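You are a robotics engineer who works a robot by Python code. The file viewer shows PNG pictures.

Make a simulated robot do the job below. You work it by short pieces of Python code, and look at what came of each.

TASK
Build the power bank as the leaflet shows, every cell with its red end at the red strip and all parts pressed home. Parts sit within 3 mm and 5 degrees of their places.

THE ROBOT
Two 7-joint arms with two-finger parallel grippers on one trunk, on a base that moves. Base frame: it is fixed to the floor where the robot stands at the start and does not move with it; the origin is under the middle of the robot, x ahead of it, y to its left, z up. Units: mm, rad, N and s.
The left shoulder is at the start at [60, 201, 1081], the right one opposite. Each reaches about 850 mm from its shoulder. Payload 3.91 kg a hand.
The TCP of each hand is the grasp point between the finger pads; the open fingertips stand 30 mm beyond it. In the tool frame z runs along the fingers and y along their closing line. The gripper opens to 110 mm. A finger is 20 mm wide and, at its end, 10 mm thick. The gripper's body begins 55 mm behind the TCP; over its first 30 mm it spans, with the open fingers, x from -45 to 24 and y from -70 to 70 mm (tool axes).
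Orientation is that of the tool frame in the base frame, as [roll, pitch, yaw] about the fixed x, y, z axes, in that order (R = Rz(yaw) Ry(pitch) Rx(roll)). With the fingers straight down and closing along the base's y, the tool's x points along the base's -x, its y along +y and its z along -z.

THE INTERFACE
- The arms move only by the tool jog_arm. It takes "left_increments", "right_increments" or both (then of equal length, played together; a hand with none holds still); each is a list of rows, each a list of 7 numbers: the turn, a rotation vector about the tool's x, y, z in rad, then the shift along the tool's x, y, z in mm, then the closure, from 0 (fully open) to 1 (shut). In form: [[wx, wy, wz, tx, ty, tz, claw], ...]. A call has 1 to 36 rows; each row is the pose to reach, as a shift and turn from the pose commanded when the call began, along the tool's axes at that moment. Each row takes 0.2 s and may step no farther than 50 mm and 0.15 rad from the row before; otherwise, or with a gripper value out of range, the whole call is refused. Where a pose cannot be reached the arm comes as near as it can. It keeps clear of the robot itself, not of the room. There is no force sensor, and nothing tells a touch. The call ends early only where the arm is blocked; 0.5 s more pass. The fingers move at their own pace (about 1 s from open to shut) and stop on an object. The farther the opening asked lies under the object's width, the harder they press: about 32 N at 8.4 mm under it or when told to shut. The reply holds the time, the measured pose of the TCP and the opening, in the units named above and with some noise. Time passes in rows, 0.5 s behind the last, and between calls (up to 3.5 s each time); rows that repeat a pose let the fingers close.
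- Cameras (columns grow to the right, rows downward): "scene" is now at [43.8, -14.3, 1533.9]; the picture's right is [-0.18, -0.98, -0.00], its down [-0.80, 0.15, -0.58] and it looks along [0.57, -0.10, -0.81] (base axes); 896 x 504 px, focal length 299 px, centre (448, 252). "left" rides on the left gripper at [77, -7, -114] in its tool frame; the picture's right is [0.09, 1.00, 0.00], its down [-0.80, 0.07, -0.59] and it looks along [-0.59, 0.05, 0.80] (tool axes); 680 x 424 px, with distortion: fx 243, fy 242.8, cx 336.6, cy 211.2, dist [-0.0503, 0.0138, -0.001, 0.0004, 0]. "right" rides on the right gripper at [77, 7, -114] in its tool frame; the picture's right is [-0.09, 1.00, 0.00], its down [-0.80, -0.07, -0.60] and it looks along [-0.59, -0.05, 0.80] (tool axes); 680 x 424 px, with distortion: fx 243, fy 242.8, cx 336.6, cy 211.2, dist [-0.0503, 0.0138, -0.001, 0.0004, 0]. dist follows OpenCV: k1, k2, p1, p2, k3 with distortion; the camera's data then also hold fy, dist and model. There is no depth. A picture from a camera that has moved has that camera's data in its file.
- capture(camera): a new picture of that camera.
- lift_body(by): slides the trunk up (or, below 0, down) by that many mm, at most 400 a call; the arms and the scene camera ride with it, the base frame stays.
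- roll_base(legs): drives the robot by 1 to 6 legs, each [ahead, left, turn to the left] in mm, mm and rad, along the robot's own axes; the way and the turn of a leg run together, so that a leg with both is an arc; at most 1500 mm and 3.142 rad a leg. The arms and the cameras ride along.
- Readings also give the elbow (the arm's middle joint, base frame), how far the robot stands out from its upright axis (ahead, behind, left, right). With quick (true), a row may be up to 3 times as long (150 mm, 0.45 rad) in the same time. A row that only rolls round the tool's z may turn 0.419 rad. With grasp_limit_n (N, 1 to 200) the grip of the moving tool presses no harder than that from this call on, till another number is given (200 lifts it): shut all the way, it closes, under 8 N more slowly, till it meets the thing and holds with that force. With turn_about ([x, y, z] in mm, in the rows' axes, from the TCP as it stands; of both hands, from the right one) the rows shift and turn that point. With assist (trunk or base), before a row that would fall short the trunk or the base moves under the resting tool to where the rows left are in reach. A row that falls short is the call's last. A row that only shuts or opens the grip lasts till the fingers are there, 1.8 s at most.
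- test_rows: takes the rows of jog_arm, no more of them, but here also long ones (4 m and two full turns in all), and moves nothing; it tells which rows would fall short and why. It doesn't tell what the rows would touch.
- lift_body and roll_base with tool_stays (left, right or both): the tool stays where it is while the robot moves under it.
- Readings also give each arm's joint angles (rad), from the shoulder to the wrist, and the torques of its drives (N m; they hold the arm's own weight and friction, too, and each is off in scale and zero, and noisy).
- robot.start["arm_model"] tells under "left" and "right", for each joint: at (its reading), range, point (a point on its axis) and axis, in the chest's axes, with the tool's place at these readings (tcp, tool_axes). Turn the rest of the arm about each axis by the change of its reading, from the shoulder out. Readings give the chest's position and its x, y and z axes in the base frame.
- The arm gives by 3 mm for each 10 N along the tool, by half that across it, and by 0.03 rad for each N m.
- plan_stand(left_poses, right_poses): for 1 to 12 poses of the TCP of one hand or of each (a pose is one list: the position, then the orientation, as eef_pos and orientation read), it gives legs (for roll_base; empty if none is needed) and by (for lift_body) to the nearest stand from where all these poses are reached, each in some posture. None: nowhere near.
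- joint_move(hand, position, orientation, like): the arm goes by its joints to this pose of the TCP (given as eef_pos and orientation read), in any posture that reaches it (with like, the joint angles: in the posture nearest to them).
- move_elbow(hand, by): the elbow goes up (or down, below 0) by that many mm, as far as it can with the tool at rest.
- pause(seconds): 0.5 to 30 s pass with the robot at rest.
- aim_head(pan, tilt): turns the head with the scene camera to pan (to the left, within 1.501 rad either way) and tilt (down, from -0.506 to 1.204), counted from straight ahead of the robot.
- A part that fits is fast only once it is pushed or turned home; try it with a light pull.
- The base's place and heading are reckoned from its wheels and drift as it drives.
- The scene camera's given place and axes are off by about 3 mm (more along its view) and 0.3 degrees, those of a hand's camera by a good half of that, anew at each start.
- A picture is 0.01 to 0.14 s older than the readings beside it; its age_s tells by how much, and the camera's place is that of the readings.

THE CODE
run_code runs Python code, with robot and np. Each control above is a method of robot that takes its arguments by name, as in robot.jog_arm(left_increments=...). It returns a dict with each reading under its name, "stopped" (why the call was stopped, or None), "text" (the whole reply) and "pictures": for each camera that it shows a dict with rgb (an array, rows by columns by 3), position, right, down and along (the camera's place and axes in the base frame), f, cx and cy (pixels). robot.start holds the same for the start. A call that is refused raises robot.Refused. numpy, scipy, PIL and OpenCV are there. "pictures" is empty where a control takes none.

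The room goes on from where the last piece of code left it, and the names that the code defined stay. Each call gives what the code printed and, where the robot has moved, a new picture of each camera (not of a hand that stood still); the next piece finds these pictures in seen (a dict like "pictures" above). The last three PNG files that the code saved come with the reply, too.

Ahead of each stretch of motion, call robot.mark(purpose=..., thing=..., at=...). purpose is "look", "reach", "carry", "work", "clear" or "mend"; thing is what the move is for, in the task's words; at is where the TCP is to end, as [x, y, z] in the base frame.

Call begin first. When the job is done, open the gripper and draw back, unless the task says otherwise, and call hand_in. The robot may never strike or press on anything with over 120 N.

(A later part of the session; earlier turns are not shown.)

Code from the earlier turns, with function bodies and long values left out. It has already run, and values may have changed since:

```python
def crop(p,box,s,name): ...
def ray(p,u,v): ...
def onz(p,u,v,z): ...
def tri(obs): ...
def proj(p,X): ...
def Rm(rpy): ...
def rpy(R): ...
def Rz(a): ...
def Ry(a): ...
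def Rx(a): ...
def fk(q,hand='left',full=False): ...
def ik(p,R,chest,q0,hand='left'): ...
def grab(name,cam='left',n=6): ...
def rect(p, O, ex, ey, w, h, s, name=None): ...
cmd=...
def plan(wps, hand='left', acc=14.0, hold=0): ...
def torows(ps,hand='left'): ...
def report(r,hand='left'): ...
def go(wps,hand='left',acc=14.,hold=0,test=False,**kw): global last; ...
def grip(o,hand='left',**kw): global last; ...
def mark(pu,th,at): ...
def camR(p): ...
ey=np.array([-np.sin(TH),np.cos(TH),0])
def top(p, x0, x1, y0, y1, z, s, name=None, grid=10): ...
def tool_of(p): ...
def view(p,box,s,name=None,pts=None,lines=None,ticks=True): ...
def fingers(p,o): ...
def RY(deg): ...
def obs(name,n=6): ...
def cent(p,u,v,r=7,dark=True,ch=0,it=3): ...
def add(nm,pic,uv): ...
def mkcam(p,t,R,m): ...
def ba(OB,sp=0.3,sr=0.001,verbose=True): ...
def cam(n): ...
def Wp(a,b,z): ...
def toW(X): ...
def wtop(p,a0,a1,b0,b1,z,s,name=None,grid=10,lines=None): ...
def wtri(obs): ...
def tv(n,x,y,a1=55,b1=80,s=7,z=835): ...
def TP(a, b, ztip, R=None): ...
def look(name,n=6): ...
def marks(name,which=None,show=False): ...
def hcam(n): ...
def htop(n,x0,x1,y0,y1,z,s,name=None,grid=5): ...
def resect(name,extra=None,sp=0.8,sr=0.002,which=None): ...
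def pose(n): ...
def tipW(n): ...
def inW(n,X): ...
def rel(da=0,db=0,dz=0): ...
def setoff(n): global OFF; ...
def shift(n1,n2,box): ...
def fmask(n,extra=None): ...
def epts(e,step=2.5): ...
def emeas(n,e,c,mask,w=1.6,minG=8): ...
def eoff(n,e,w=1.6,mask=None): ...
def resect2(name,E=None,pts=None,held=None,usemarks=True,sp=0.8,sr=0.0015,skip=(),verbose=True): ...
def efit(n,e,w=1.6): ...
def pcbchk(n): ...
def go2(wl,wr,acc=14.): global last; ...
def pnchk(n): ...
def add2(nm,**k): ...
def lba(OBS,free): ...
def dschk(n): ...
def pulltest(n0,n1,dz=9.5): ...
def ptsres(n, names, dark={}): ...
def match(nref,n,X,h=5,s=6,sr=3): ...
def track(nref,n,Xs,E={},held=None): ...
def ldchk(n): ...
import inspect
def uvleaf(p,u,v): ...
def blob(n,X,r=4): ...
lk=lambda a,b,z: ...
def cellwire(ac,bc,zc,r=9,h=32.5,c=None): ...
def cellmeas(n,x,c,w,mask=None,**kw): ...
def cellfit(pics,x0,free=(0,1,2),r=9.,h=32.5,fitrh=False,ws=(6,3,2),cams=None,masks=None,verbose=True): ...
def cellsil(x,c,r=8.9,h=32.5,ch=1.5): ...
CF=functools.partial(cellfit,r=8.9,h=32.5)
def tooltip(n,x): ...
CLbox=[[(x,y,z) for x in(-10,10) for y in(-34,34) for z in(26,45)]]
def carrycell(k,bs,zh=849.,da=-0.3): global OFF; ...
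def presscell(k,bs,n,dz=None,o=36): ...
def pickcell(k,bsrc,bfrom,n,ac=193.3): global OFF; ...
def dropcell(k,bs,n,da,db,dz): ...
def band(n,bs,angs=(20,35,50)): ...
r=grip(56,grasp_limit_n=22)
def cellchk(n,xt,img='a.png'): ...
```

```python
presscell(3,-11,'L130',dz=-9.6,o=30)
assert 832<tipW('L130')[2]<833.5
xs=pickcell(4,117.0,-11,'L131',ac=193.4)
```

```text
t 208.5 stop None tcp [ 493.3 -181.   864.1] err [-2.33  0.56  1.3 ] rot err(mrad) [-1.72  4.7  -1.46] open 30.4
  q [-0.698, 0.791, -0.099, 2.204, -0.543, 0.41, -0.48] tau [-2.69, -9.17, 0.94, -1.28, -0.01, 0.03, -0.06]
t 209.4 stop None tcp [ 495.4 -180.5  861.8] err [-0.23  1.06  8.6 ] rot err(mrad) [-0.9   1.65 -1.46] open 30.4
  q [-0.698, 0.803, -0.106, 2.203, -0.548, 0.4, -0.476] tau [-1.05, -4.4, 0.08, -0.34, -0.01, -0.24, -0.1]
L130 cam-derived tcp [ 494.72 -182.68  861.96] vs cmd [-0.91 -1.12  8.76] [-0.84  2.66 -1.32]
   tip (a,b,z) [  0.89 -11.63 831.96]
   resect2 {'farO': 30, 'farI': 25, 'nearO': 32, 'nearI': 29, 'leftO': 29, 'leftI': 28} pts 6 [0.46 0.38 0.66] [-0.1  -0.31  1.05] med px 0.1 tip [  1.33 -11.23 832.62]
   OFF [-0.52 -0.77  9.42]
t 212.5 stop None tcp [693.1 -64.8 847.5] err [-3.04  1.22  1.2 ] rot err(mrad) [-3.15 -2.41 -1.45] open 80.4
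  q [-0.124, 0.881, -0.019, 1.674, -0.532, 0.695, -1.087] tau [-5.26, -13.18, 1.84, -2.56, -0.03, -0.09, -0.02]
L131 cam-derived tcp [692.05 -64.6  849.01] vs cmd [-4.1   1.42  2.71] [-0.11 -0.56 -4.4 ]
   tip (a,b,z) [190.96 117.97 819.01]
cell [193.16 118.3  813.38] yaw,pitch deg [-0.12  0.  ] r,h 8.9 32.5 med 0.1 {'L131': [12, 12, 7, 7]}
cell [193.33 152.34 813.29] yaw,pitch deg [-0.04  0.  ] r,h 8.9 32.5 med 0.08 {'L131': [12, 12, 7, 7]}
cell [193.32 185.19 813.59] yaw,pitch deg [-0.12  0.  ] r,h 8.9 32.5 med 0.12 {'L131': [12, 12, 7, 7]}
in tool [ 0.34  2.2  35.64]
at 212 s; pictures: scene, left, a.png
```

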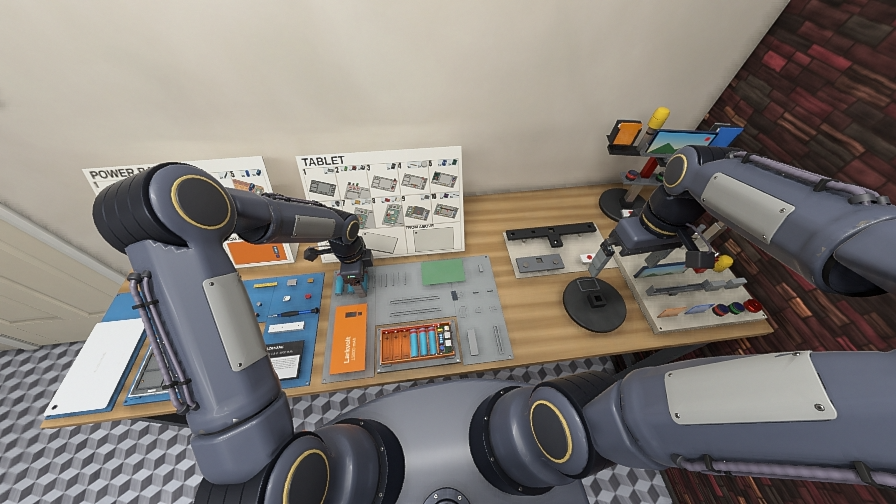

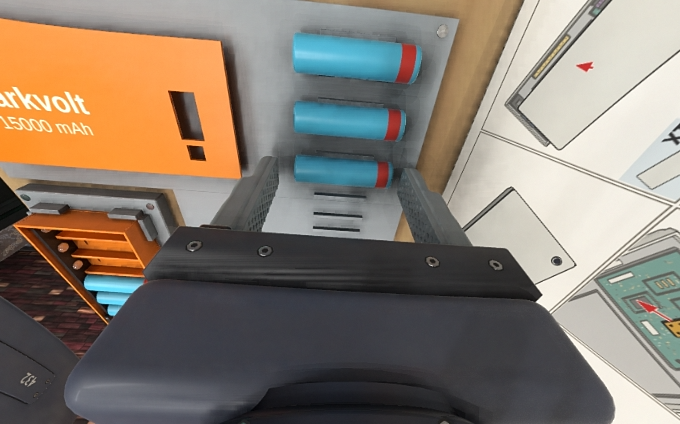

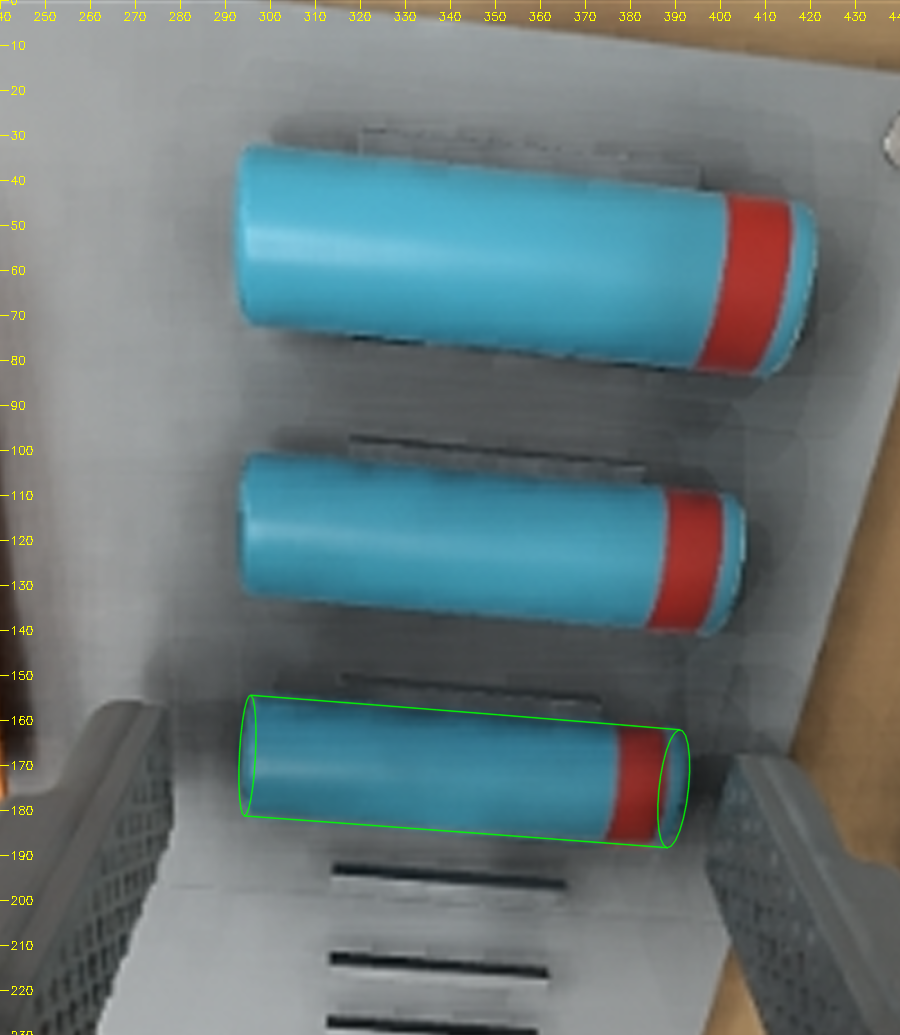

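```python
r=grip(56,grasp_limit_n=22)
assert 62<r['left_opening']<66
carrycell(4,10.6,zh=846.5,da=0.0)
x=cellchk('L132',(0.3,0,36))
```

```text
t 213.4 stop None tcp [693.2 -65.9 847.2] err [-2.94  0.12  0.9 ] rot err(mrad) [ 0.1   1.59 -2.46] open 63.9
  q [-0.126, 0.885, -0.019, 1.669, -0.531, 0.7, -1.087] tau [-4.58, -12.57, 2.18, -3.1, 0.05, 0.06, -0.08]
t 216.2 stop None tcp [ 493.5 -157.1  876.1] err [-2.77  3.56  1.8 ] rot err(mrad) [ 0.22  3.59 -2.46] open 64.0
  q [-0.642, 0.723, -0.099, 2.251, -0.578, 0.424, -0.508] tau [-3.19, -8.19, 0.67, -1.47, -0.05, -0.01, -0.02]
L132 cam-derived tcp [ 495.5  -157.99  875.86] vs cmd [-0.77  2.67  1.56] [ 1.69  5.54 -2.49]
   tip (a,b,z) [  0.11  13.13 845.86]
   resect2 {'farO': 26, 'farI': 27, 'nearO': 18, 'nearI': 22, 'leftO': 29, 'leftI': 28} pts 3 [-0.44 -0.74 -0.22] [-0.44 -0.13  0.51] med px 0.1 tip [ -0.28  12.36 845.63]
   OFF [-1.38  1.97  1.33]
cell [ -0.43  12.96 839.63] yaw,pitch deg [-0.1  0. ] r,h 8.9 32.5 med 0.2 {'L132': [12, 9, 7, 6]}
in tool [ 0.59 -0.12 36.  ]
at 216 s; pictures: scene, left, a.png
```

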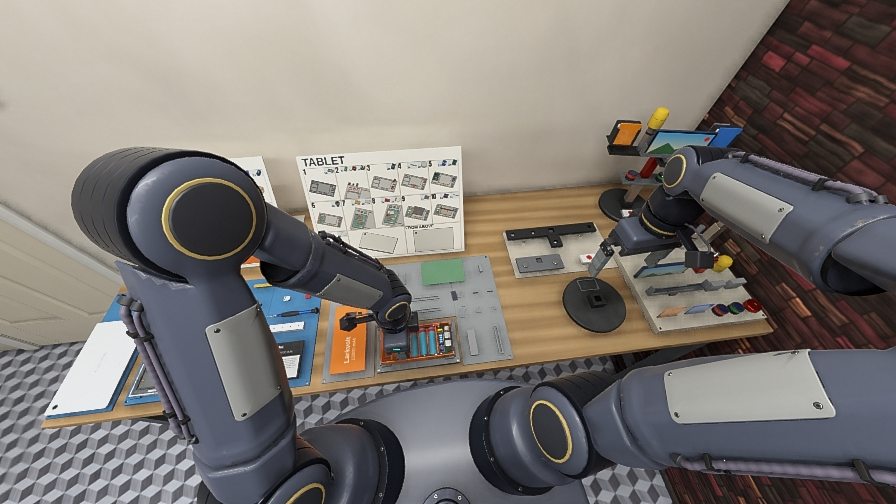

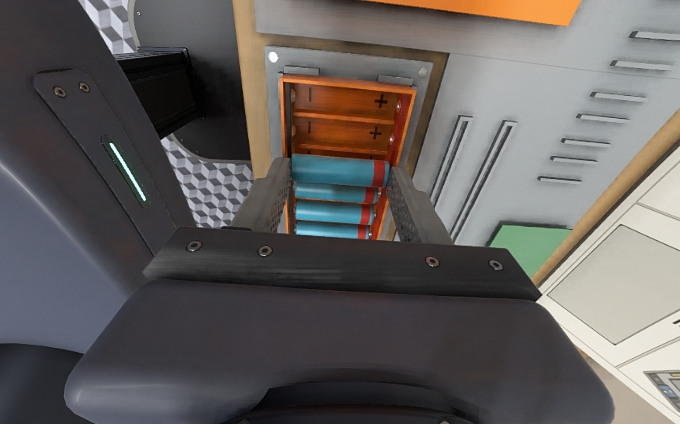

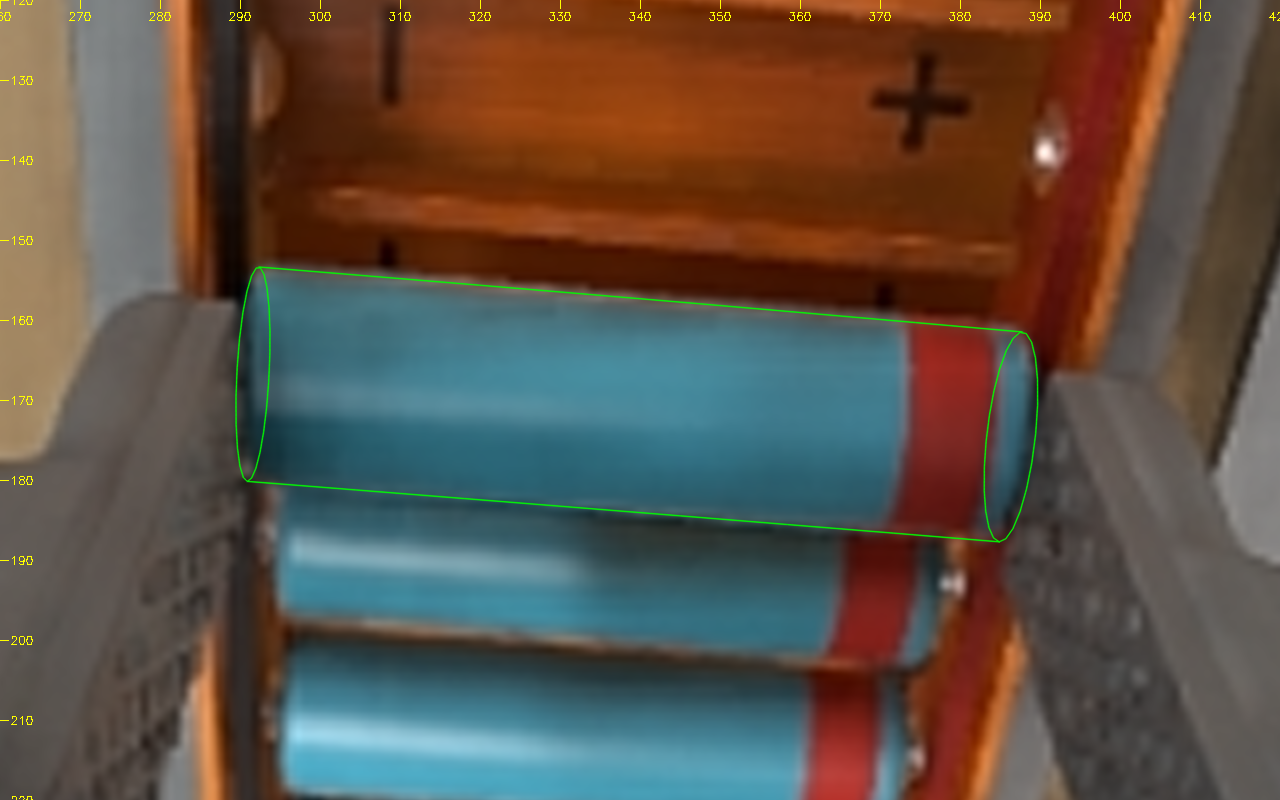

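```python
x=dropcell(4,11,'L133',0.1,-1.2,-10.9)
print(band('L133',11),band('L133',-11),band('L133',-33))
```

```text
t 217.0 stop None tcp [ 496.2 -158.6  864.3] err [-0.1   3.27  0.9 ] rot err(mrad) [ 2.21  3.47 -2.45] open 64.0
  q [-0.651, 0.764, -0.119, 2.244, -0.593, 0.389, -0.492] tau [-3.03, -7.98, 0.32, -2.25, -0.24, -0.52, -0.05]
t 218.3 stop None tcp [ 495.9 -160.6  865. ] err [-0.4   1.27  1.6 ] rot err(mrad) [ 1.96 -0.71 -2.46] open 70.2
  q [-0.653, 0.764, -0.119, 2.243, -0.593, 0.389, -0.49] tau [-2.68, -7.84, 0.54, -0.13, 0.05, 0.3, -0.08]
L133 cam-derived tcp [ 497.31 -161.72  864.98] vs cmd [1.01 0.15 1.58] [ 1.46  2.21 -2.11]
   tip (a,b,z) [  2.24   9.52 834.98]
   resect2 {'farO': 28, 'farI': 28, 'nearO': 17, 'nearI': 19, 'leftO': 28, 'leftI': 28} pts 4 [0.09 0.56 0.03] [-0.16 -0.27  0.32] med px 0.1 tip [  2.3   10.07 835.01]
   OFF [1.04 0.74 1.61]
cell [ -0.6   11.03 823.8 ] yaw,pitch deg [0.53 0.  ] r,h 8.9 32.5 med 0.15 {'L133': [0, 12, 5, 6]}
[21.2 21.3 21.2] [21.5 21.3 21.3] [21.5 21.4 21.3]
at 218 s; pictures: scene, left, a.png
```

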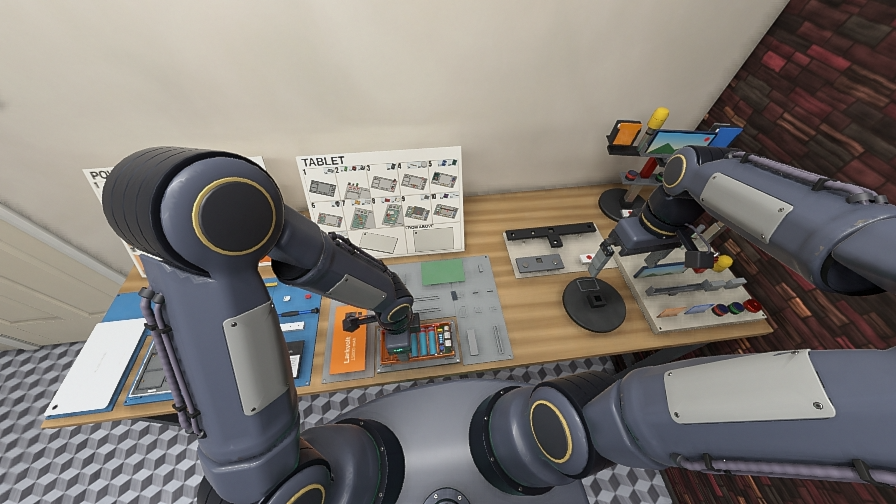

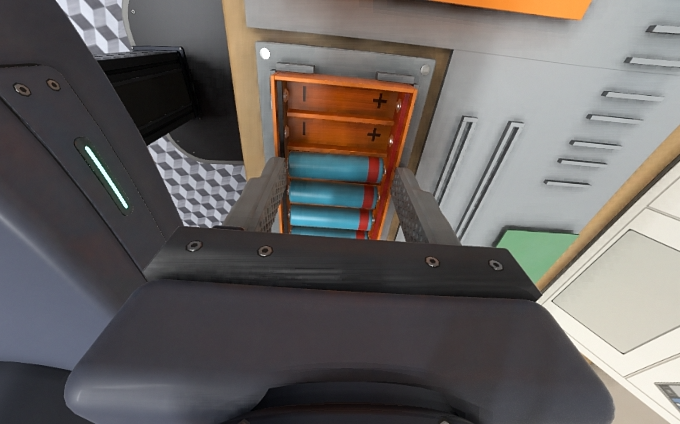

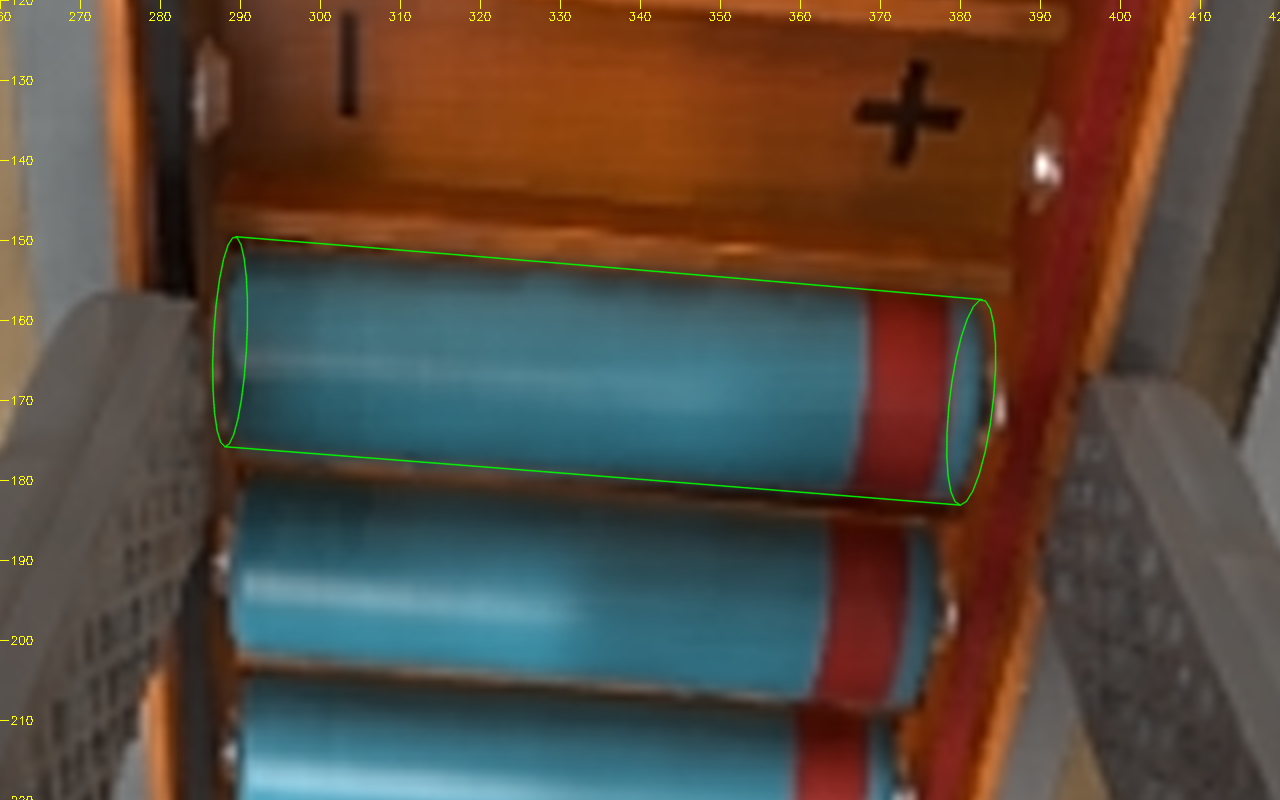

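```python
def presscell(k,bs,n,o=30,db=0,da=0):
    mark('work','cell %d'%k,rel(da,db,-3))
    zc=toW(cmd['left'][0])[2]-30
    go([dict(p=rel(da,db,max(0.3,834.6-zc)),o=o,v=3)],hold=0)
    zc=toW(cmd['left'][0])[2]-30
    go([dict(p=rel(0,0,823.4-zc),v=4)],hold=1)
    look(n);resect2(n,held=CLbox);setoff(n)
    view(cam(n),(260,120,420,220),8,'b.png',lines=cellwire(-0.23,bs,823.8,c=cam(n)))
presscell(4,11,'L134',da=-0.5)
assert 832<tipW('L134')[2]<833.5
xs=pickcell(5,151.2,11,'L135',ac=193.7)
```

```text
t 220.0 stop None tcp [ 495.5 -160.1  865.8] err [-0.3   1.74  1.2 ] rot err(mrad) [-0.78  3.65 -0.46] open 44.6
  q [-0.648, 0.759, -0.115, 2.246, -0.592, 0.391, -0.494] tau [-3.73, -8.52, 1.04, -1.51, -0.03, -0.06, -0.08]
t 222.0 stop None tcp [ 496.5 -160.1  862.3] err [0.7  1.74 8.9 ] rot err(mrad) [ 2.9  -1.77 -4.46] open 31.2
  q [-0.66, 0.777, -0.124, 2.241, -0.599, 0.377, -0.483] tau [-2.42, -3.07, 0.96, 0.3, 0.3, -0.6, -0.02]
L134 cam-derived tcp [ 495.84 -161.81  863.15] vs cmd [0.03 0.02 9.75] [ 0.69 -2.2  -5.65]
   tip (a,b,z) [  0.91   9.32 833.15]
   resect2 {'farO': 22, 'farI': 17, 'nearO': 23, 'nearI': 21, 'leftO': 25, 'leftI': 28} pts 4 [ 0.93 -0.39 -0.77] [-0.17 -0.26  0.43] med px 0.11 tip [  1.87   8.98 832.39]
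   OFF [ 1.04 -0.35  8.99]
t 225.2 stop None tcp [697.1 -30.6 846.6] err [-1.37  1.3   0.3 ] rot err(mrad) [1.32 5.53 3.55] open 77.5
  q [-0.049, 0.864, -0.014, 1.665, -0.546, 0.705, -1.147] tau [-5.22, -13.31, 1.93, -2.65, -0.05, -0.07, -0.02]
L135 cam-derived tcp [698.57 -31.92 846.52] vs cmd [ 0.11 -0.02  0.22] [4.84 3.85 2.5 ]
   tip (a,b,z) [195.4  151.12 816.52]
cell [195.13 151.34 811.21] yaw,pitch deg [-0.08  0.  ] r,h 8.9 32.5 med 0.12 {'L135': [12, 12, 7, 7]}
cell [195.02 184.51 811.95] yaw,pitch deg [0.03 0.  ] r,h 8.9 32.5 med 0.08 {'L135': [12, 12, 7, 7]}
in tool [ 0.19 -0.24 35.31]
at 225 s; pictures: scene, left, b.png, a.png
```

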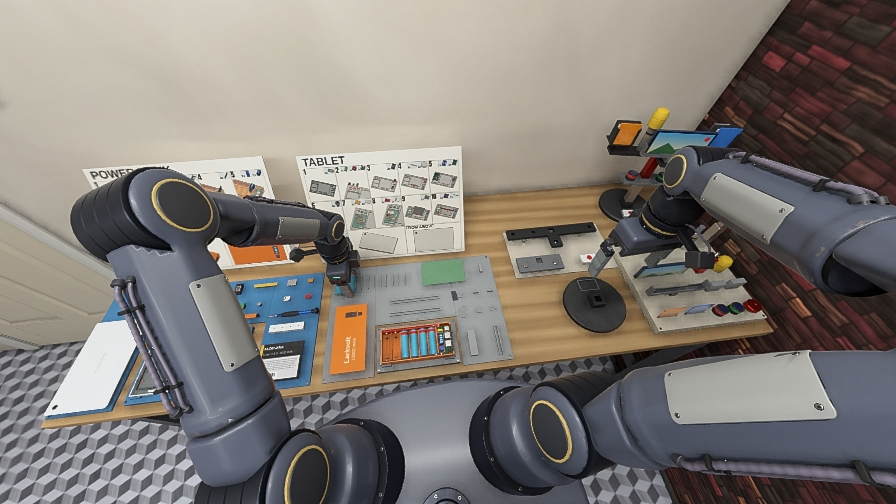

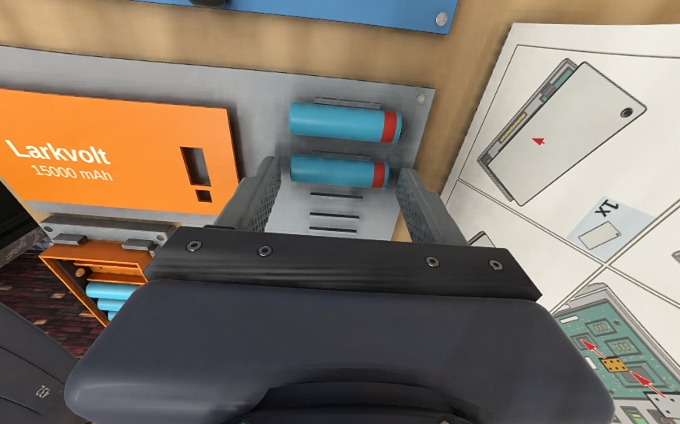

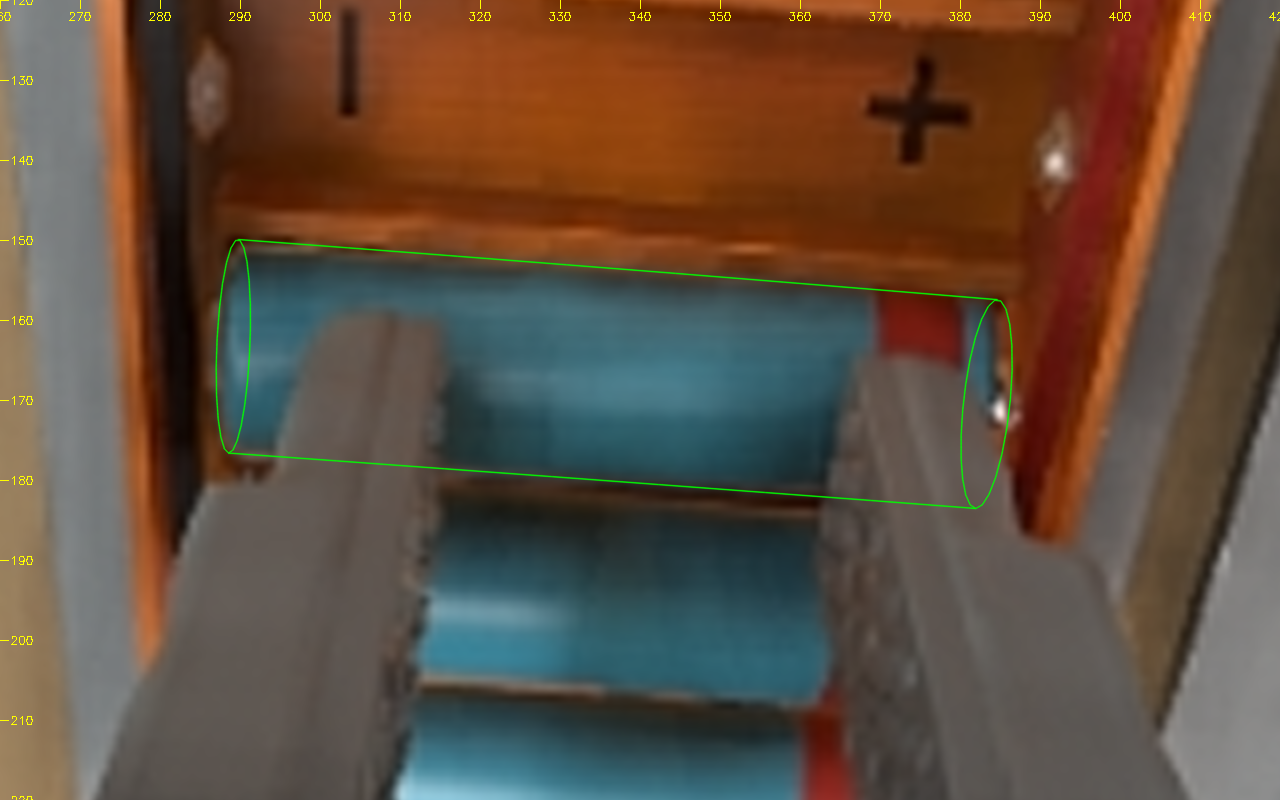

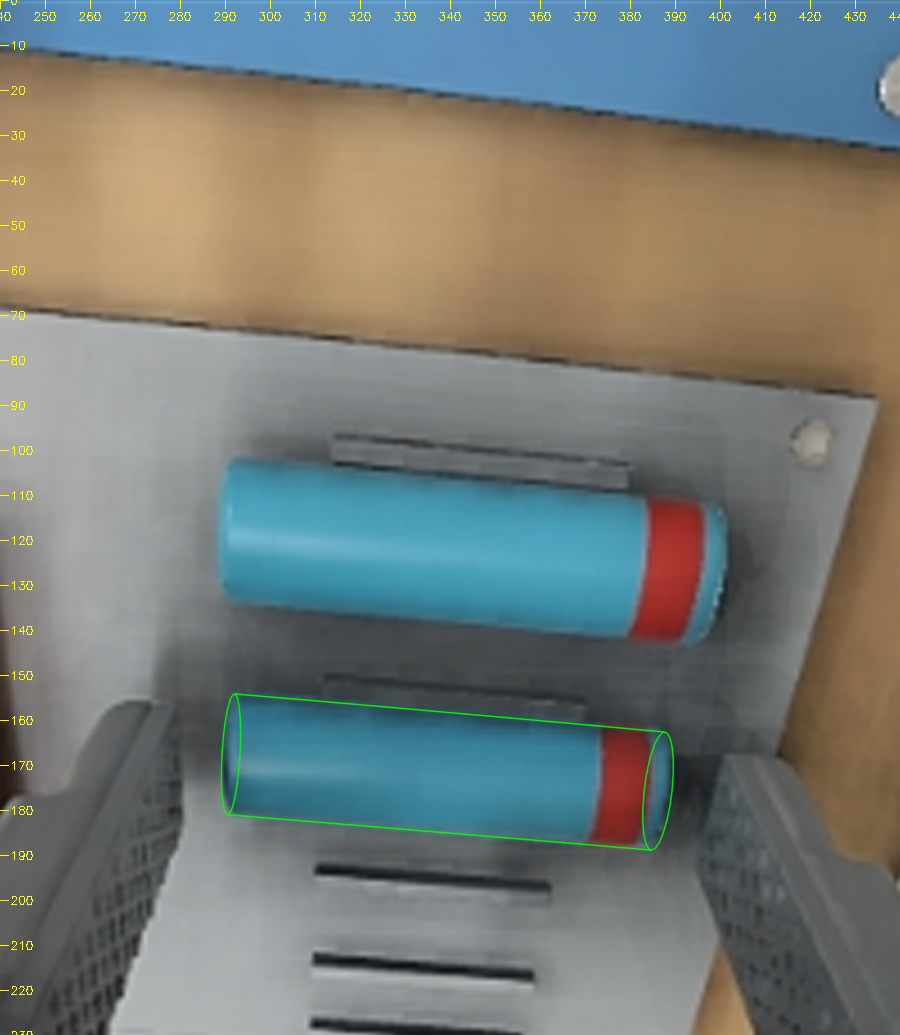

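```python
r=grip(56,grasp_limit_n=22)
assert 62<r['left_opening']<66
carrycell(5,32.0,zh=846.5,da=-0.3)
x=cellchk('L136',(0.3,0,35.8))
```

```text
t 226.2 stop None tcp [696.8 -30.9 847. ] err [-1.67  1.    0.7 ] rot err(mrad) [3.37 6.41 3.55] open 64.3
  q [-0.051, 0.864, -0.014, 1.663, -0.546, 0.709, -1.145] tau [-4.88, -12.3, 2.0, -2.74, 0.02, -0.09, -0.03]
t 229.1 stop None tcp [ 494.4 -135.4  876.8] err [-2.84  3.88  2.5 ] rot err(mrad) [3.37 6.41 3.55] open 64.3
  q [-0.583, 0.688, -0.106, 2.281, -0.621, 0.424, -0.527] tau [-3.39, -8.68, 0.74, -1.34, -0.07, -0.07, -0.02]
L136 cam-derived tcp [ 496.95 -135.37  876.31] vs cmd [-0.29  3.92  2.01] [6.17 6.53 3.57]
   tip (a,b,z) [  0.18  35.94 846.31]
   resect2 {'farO': 17, 'farI': 17, 'nearO': 9, 'nearI': 11} pts 1 [ 0.59 -0.32 -0.16] [-0.11 -0.13 -0.04] med px 0.1 tip [  0.79  35.65 846.15]
   OFF [0.1  3.77 1.85]
cell [  0.72  36.13 840.36] yaw,pitch deg [0.09 0.  ] r,h 8.9 32.5 med 0.24 {'L136': [12, 9, 7, 6]}
in tool [ 0.45 -0.03 35.8 ]
at 229 s; pictures: scene, left, a.png
```

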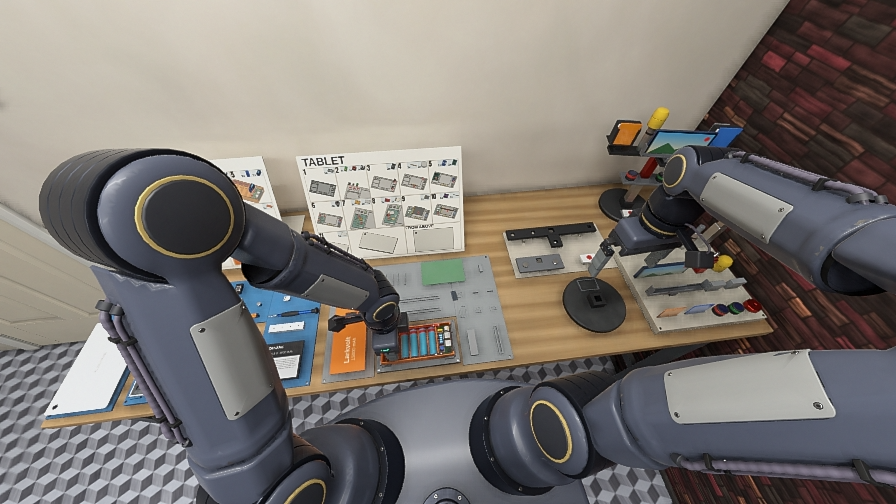

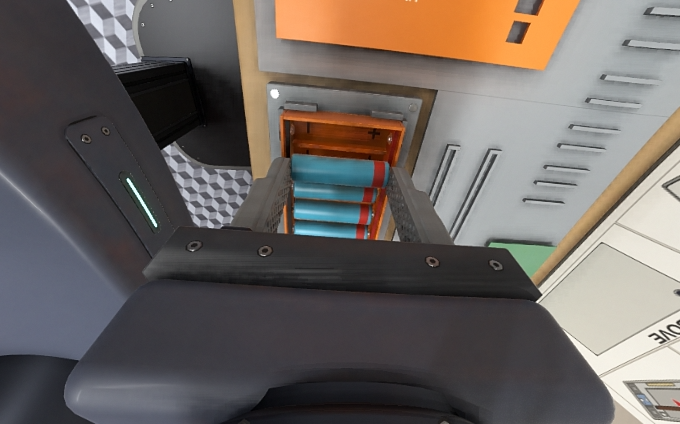

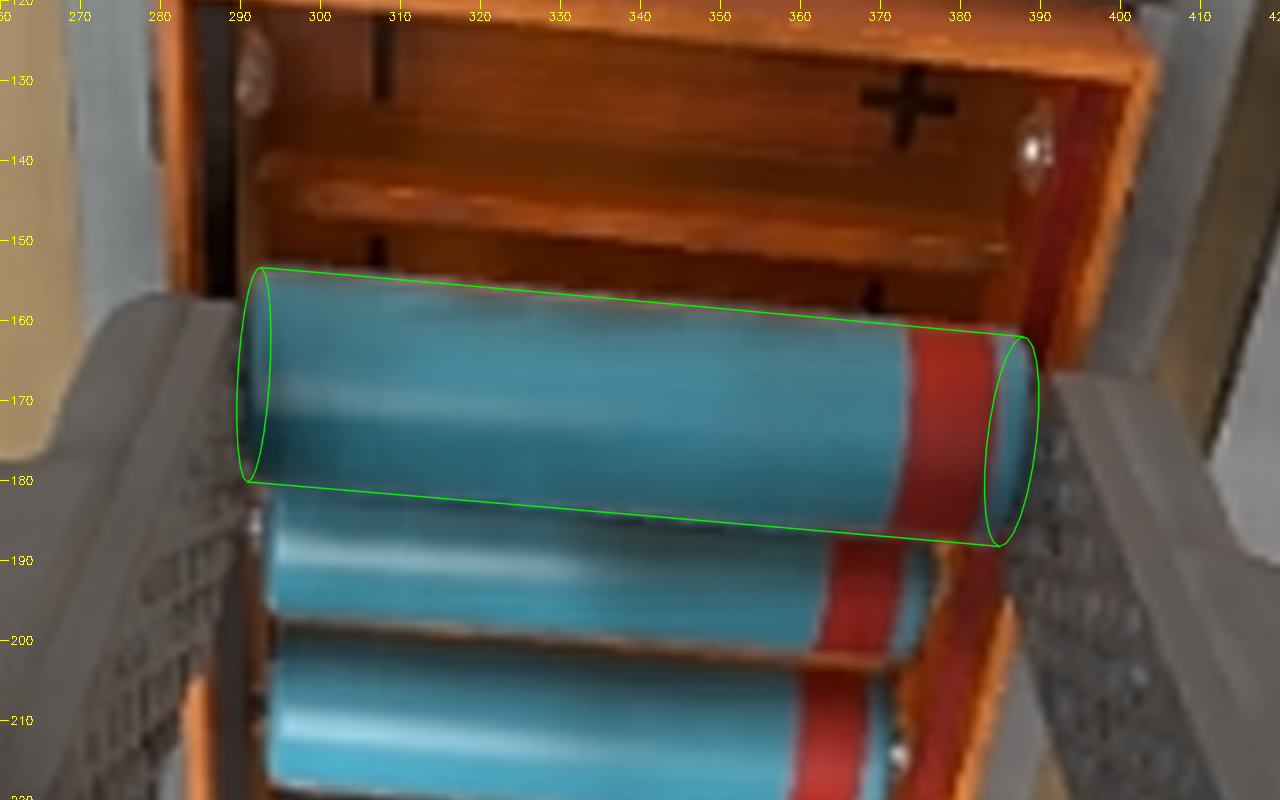

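```python
src=inspect.getsource(resect2).replace("def resect2(name,E=None","def resect3(name,init=None,E=None").replace("DP.pop(name,None);E=","DP.pop(name,None)\n    if init is not None: DP[name]=np.array(init,float)\n    E=")
exec(src)
for db in(-1.0,-2.0):
    resect3('L136',init=np.r_[db*ey,0,0,0],held=CLbox)
setoff('L136')
x=CF(['L136'],np.r_[inW('L136',[(0.4,0,35.8)])[0],0,0],free=(0,1,3),masks={'L136':None},ws=(3,2.5,2))
view(cam('L136'),(260,90,420,200),8,'a.png',lines=[[Wp(39.6,30,834.6),Wp(39.6,66.45,834.6),Wp(-40.05,66.45,834.6),Wp(-40.05,30,834.6)]]);
```

```text
resect2 {'farO': 19, 'farI': 19, 'nearO': 10, 'nearI': 12, 'leftO': 27, 'leftI': 28} pts 1 [ 0.49 -1.72 -0.12] [-0.21 -0.26 -0.35] med px 0.1 tip [  0.78  34.24 846.19]
   resect2 {'farO': 19, 'farI': 19, 'nearO': 10, 'nearI': 12, 'leftO': 27, 'leftI': 28} pts 1 [ 0.5  -1.72 -0.14] [-0.22 -0.26 -0.41] med px 0.1 tip [  0.79  34.24 846.17]
   OFF [0.02 2.37 1.87]
cell [  0.72  34.73 840.37] yaw,pitch deg [0.07 0.  ] r,h 8.9 32.5 med 0.24 {'L136': [12, 9, 7, 6]}
at 229 s; pictures: a.png
```

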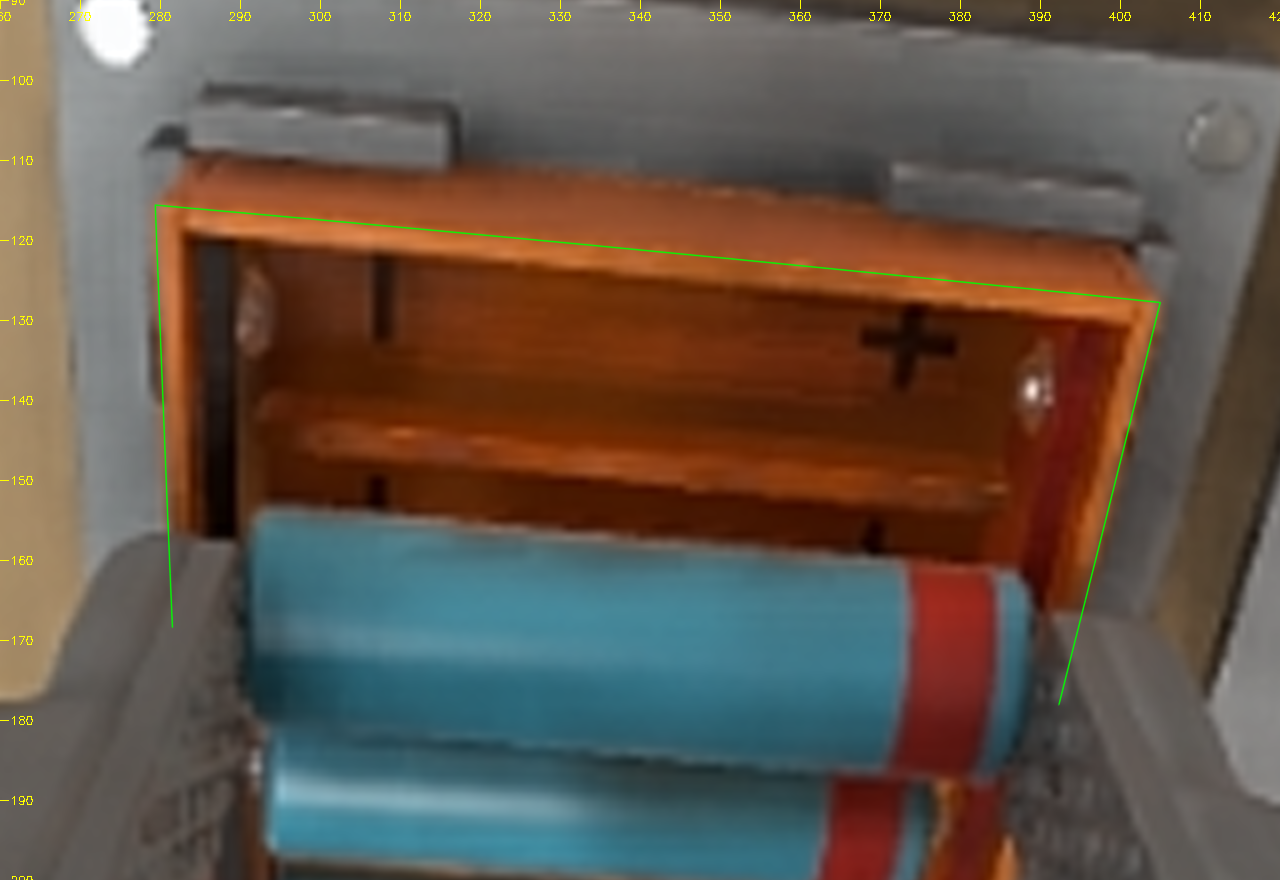

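```python
x=dropcell(5,33,'L137',-0.8,-0.9,-10.5)
print(band('L137',33),band('L137',11),band('L137',-11))
```

```text
t 230.2 stop None tcp [ 496.  -137.4  866.9] err [-0.39  2.73  3.1 ] rot err(mrad) [3.37 6.41 3.55] open 64.3
  q [-0.595, 0.726, -0.126, 2.279, -0.639, 0.384, -0.506] tau [-2.42, -7.76, 0.33, -1.17, -0.15, -0.14, -0.08]
t 230.9 stop None tcp [ 496.1 -137.4  866.7] err [-0.29  2.73  2.9 ] rot err(mrad) [5.31 5.3  4.56] open 70.0
  q [-0.593, 0.728, -0.124, 2.279, -0.637, 0.386, -0.508] tau [-2.98, -8.59, 0.75, -1.06, 0.01, 0.0, -0.07]
L137 cam-derived tcp [ 497.   -138.72  865.75] vs cmd [0.61 1.41 1.95] [5.69 7.03 2.37]
   tip (a,b,z) [  0.42  32.57 835.75]
   resect2 {'farO': 17, 'farI': 17, 'nearO': 12, 'nearI': 12, 'leftO': 28, 'leftI': 28} pts 1 [-0.02 -0.1   0.49] [ 0.1  -0.2   0.89] med px 0.1 tip [  0.41  32.48 836.24]
   OFF [0.39 1.48 2.44]
cell [ -0.08  32.83 823.8 ] yaw,pitch deg [0.2 0. ] r,h 8.9 32.5 med 0.11 {'L137': [0, 12, 6, 5]}
[21.7 21.8 21.7] [21.4 21.4 21.3] [21.3 21.3 21.4]
at 231 s; pictures: scene, left, a.png
```

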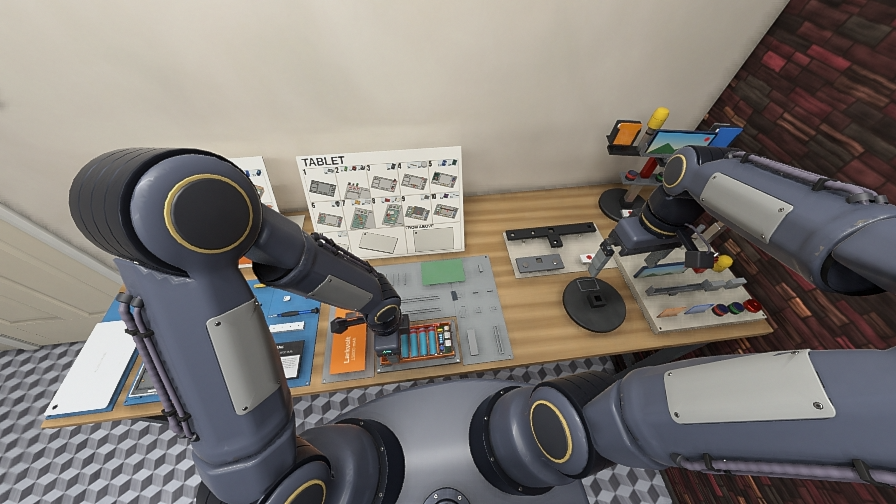

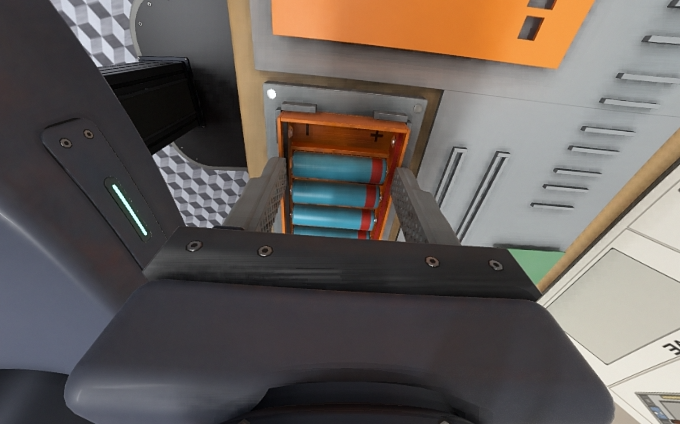

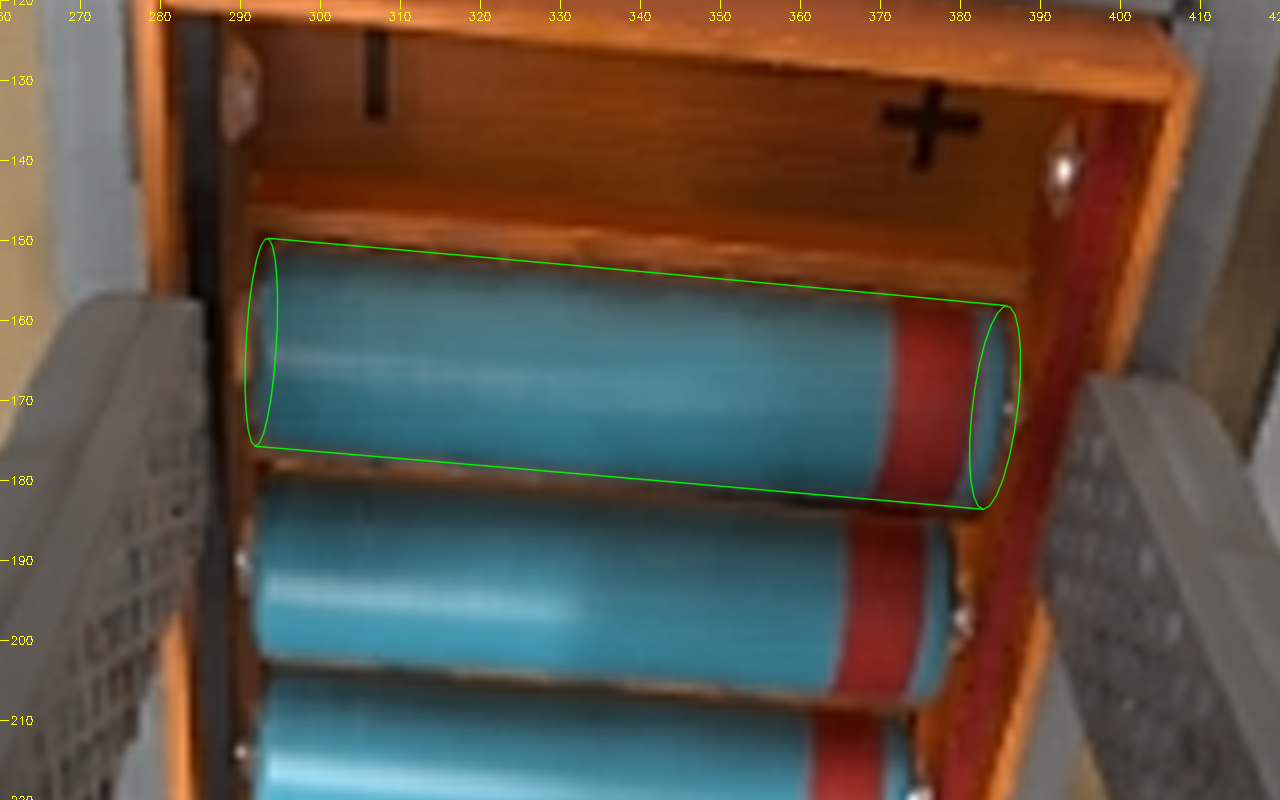

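```python
def presscell(k,bs,n,o=30,db=0,da=0):
    mark('work','cell %d'%k,rel(da,db,-3))
    grip(o)
    zc=toW(cmd['left'][0])[2]-30
    go([dict(p=rel(da,db,823.4-zc),v=4)],hold=1)
    look(n);resect2(n,held=CLbox);setoff(n)
    view(cam(n),(260,120,420,220),8,'b.png',lines=cellwire(-0.23,bs,823.8,c=cam(n)))
presscell(5,33,'L138')
assert 831.8<tipW('L138')[2]<833.6
xs=pickcell(6,184.2,33,'L139',ac=193.7)
```

```text
t 232.5 stop None tcp [ 496.9 -137.2  865.8] err [0.51 2.93 2.  ] rot err(mrad) [4.31 5.36 4.56] open 30.2
  q [-0.588, 0.726, -0.124, 2.279, -0.639, 0.384, -0.511] tau [-3.0, -8.27, 0.8, -1.37, 0.01, 0.0, -0.06]
t 233.4 stop None tcp [ 495.  -137.3  862. ] err [-1.39  2.83  8.6 ] rot err(mrad) [7.08 1.19 3.55] open 30.2
  q [-0.606, 0.745, -0.14, 2.281, -0.649, 0.365, -0.492] tau [-1.7, -3.55, 1.4, -1.11, 0.16, -1.19, -0.09]
L138 cam-derived tcp [ 495.81 -137.73  863.43] vs cmd [-0.58  2.4  10.03] [7.36 0.66 2.15]
   tip (a,b,z) [ -0.64  33.55 833.43]
   resect2 {'farO': 12, 'farI': 12, 'nearO': 13, 'nearI': 12, 'leftO': 26, 'leftI': 28} pts 1 [-0.15 -0.61 -0.92] [ 0.03 -0.05  0.27] med px 0.11 tip [ -0.75  32.94 832.52]
   OFF [-0.74  2.01  9.12]
t 236.6 stop None tcp [696.9   2.4 847.5] err [-3.53  1.36  1.2 ] rot err(mrad) [ 2.03  0.47 -0.45] open 77.2
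  q [0.033, 0.833, 0.0, 1.669, -0.56, 0.705, -1.216] tau [-4.95, -13.04, 2.02, -2.54, -0.01, -0.06, -0.06]
L139 cam-derived tcp [698.33   1.93 849.66] vs cmd [-2.1   0.88  3.36] [ 1.83  1.23 -0.65]
   tip (a,b,z) [193.23 184.81 819.66]
cell [194.   184.47 813.59] yaw,pitch deg [-0.1  0. ] r,h 8.9 32.5 med 0.15 {'L139': [12, 12, 7, 7]}
in tool [-0.35  0.78 36.07]
at 237 s; pictures: scene, left, b.png, a.png
```

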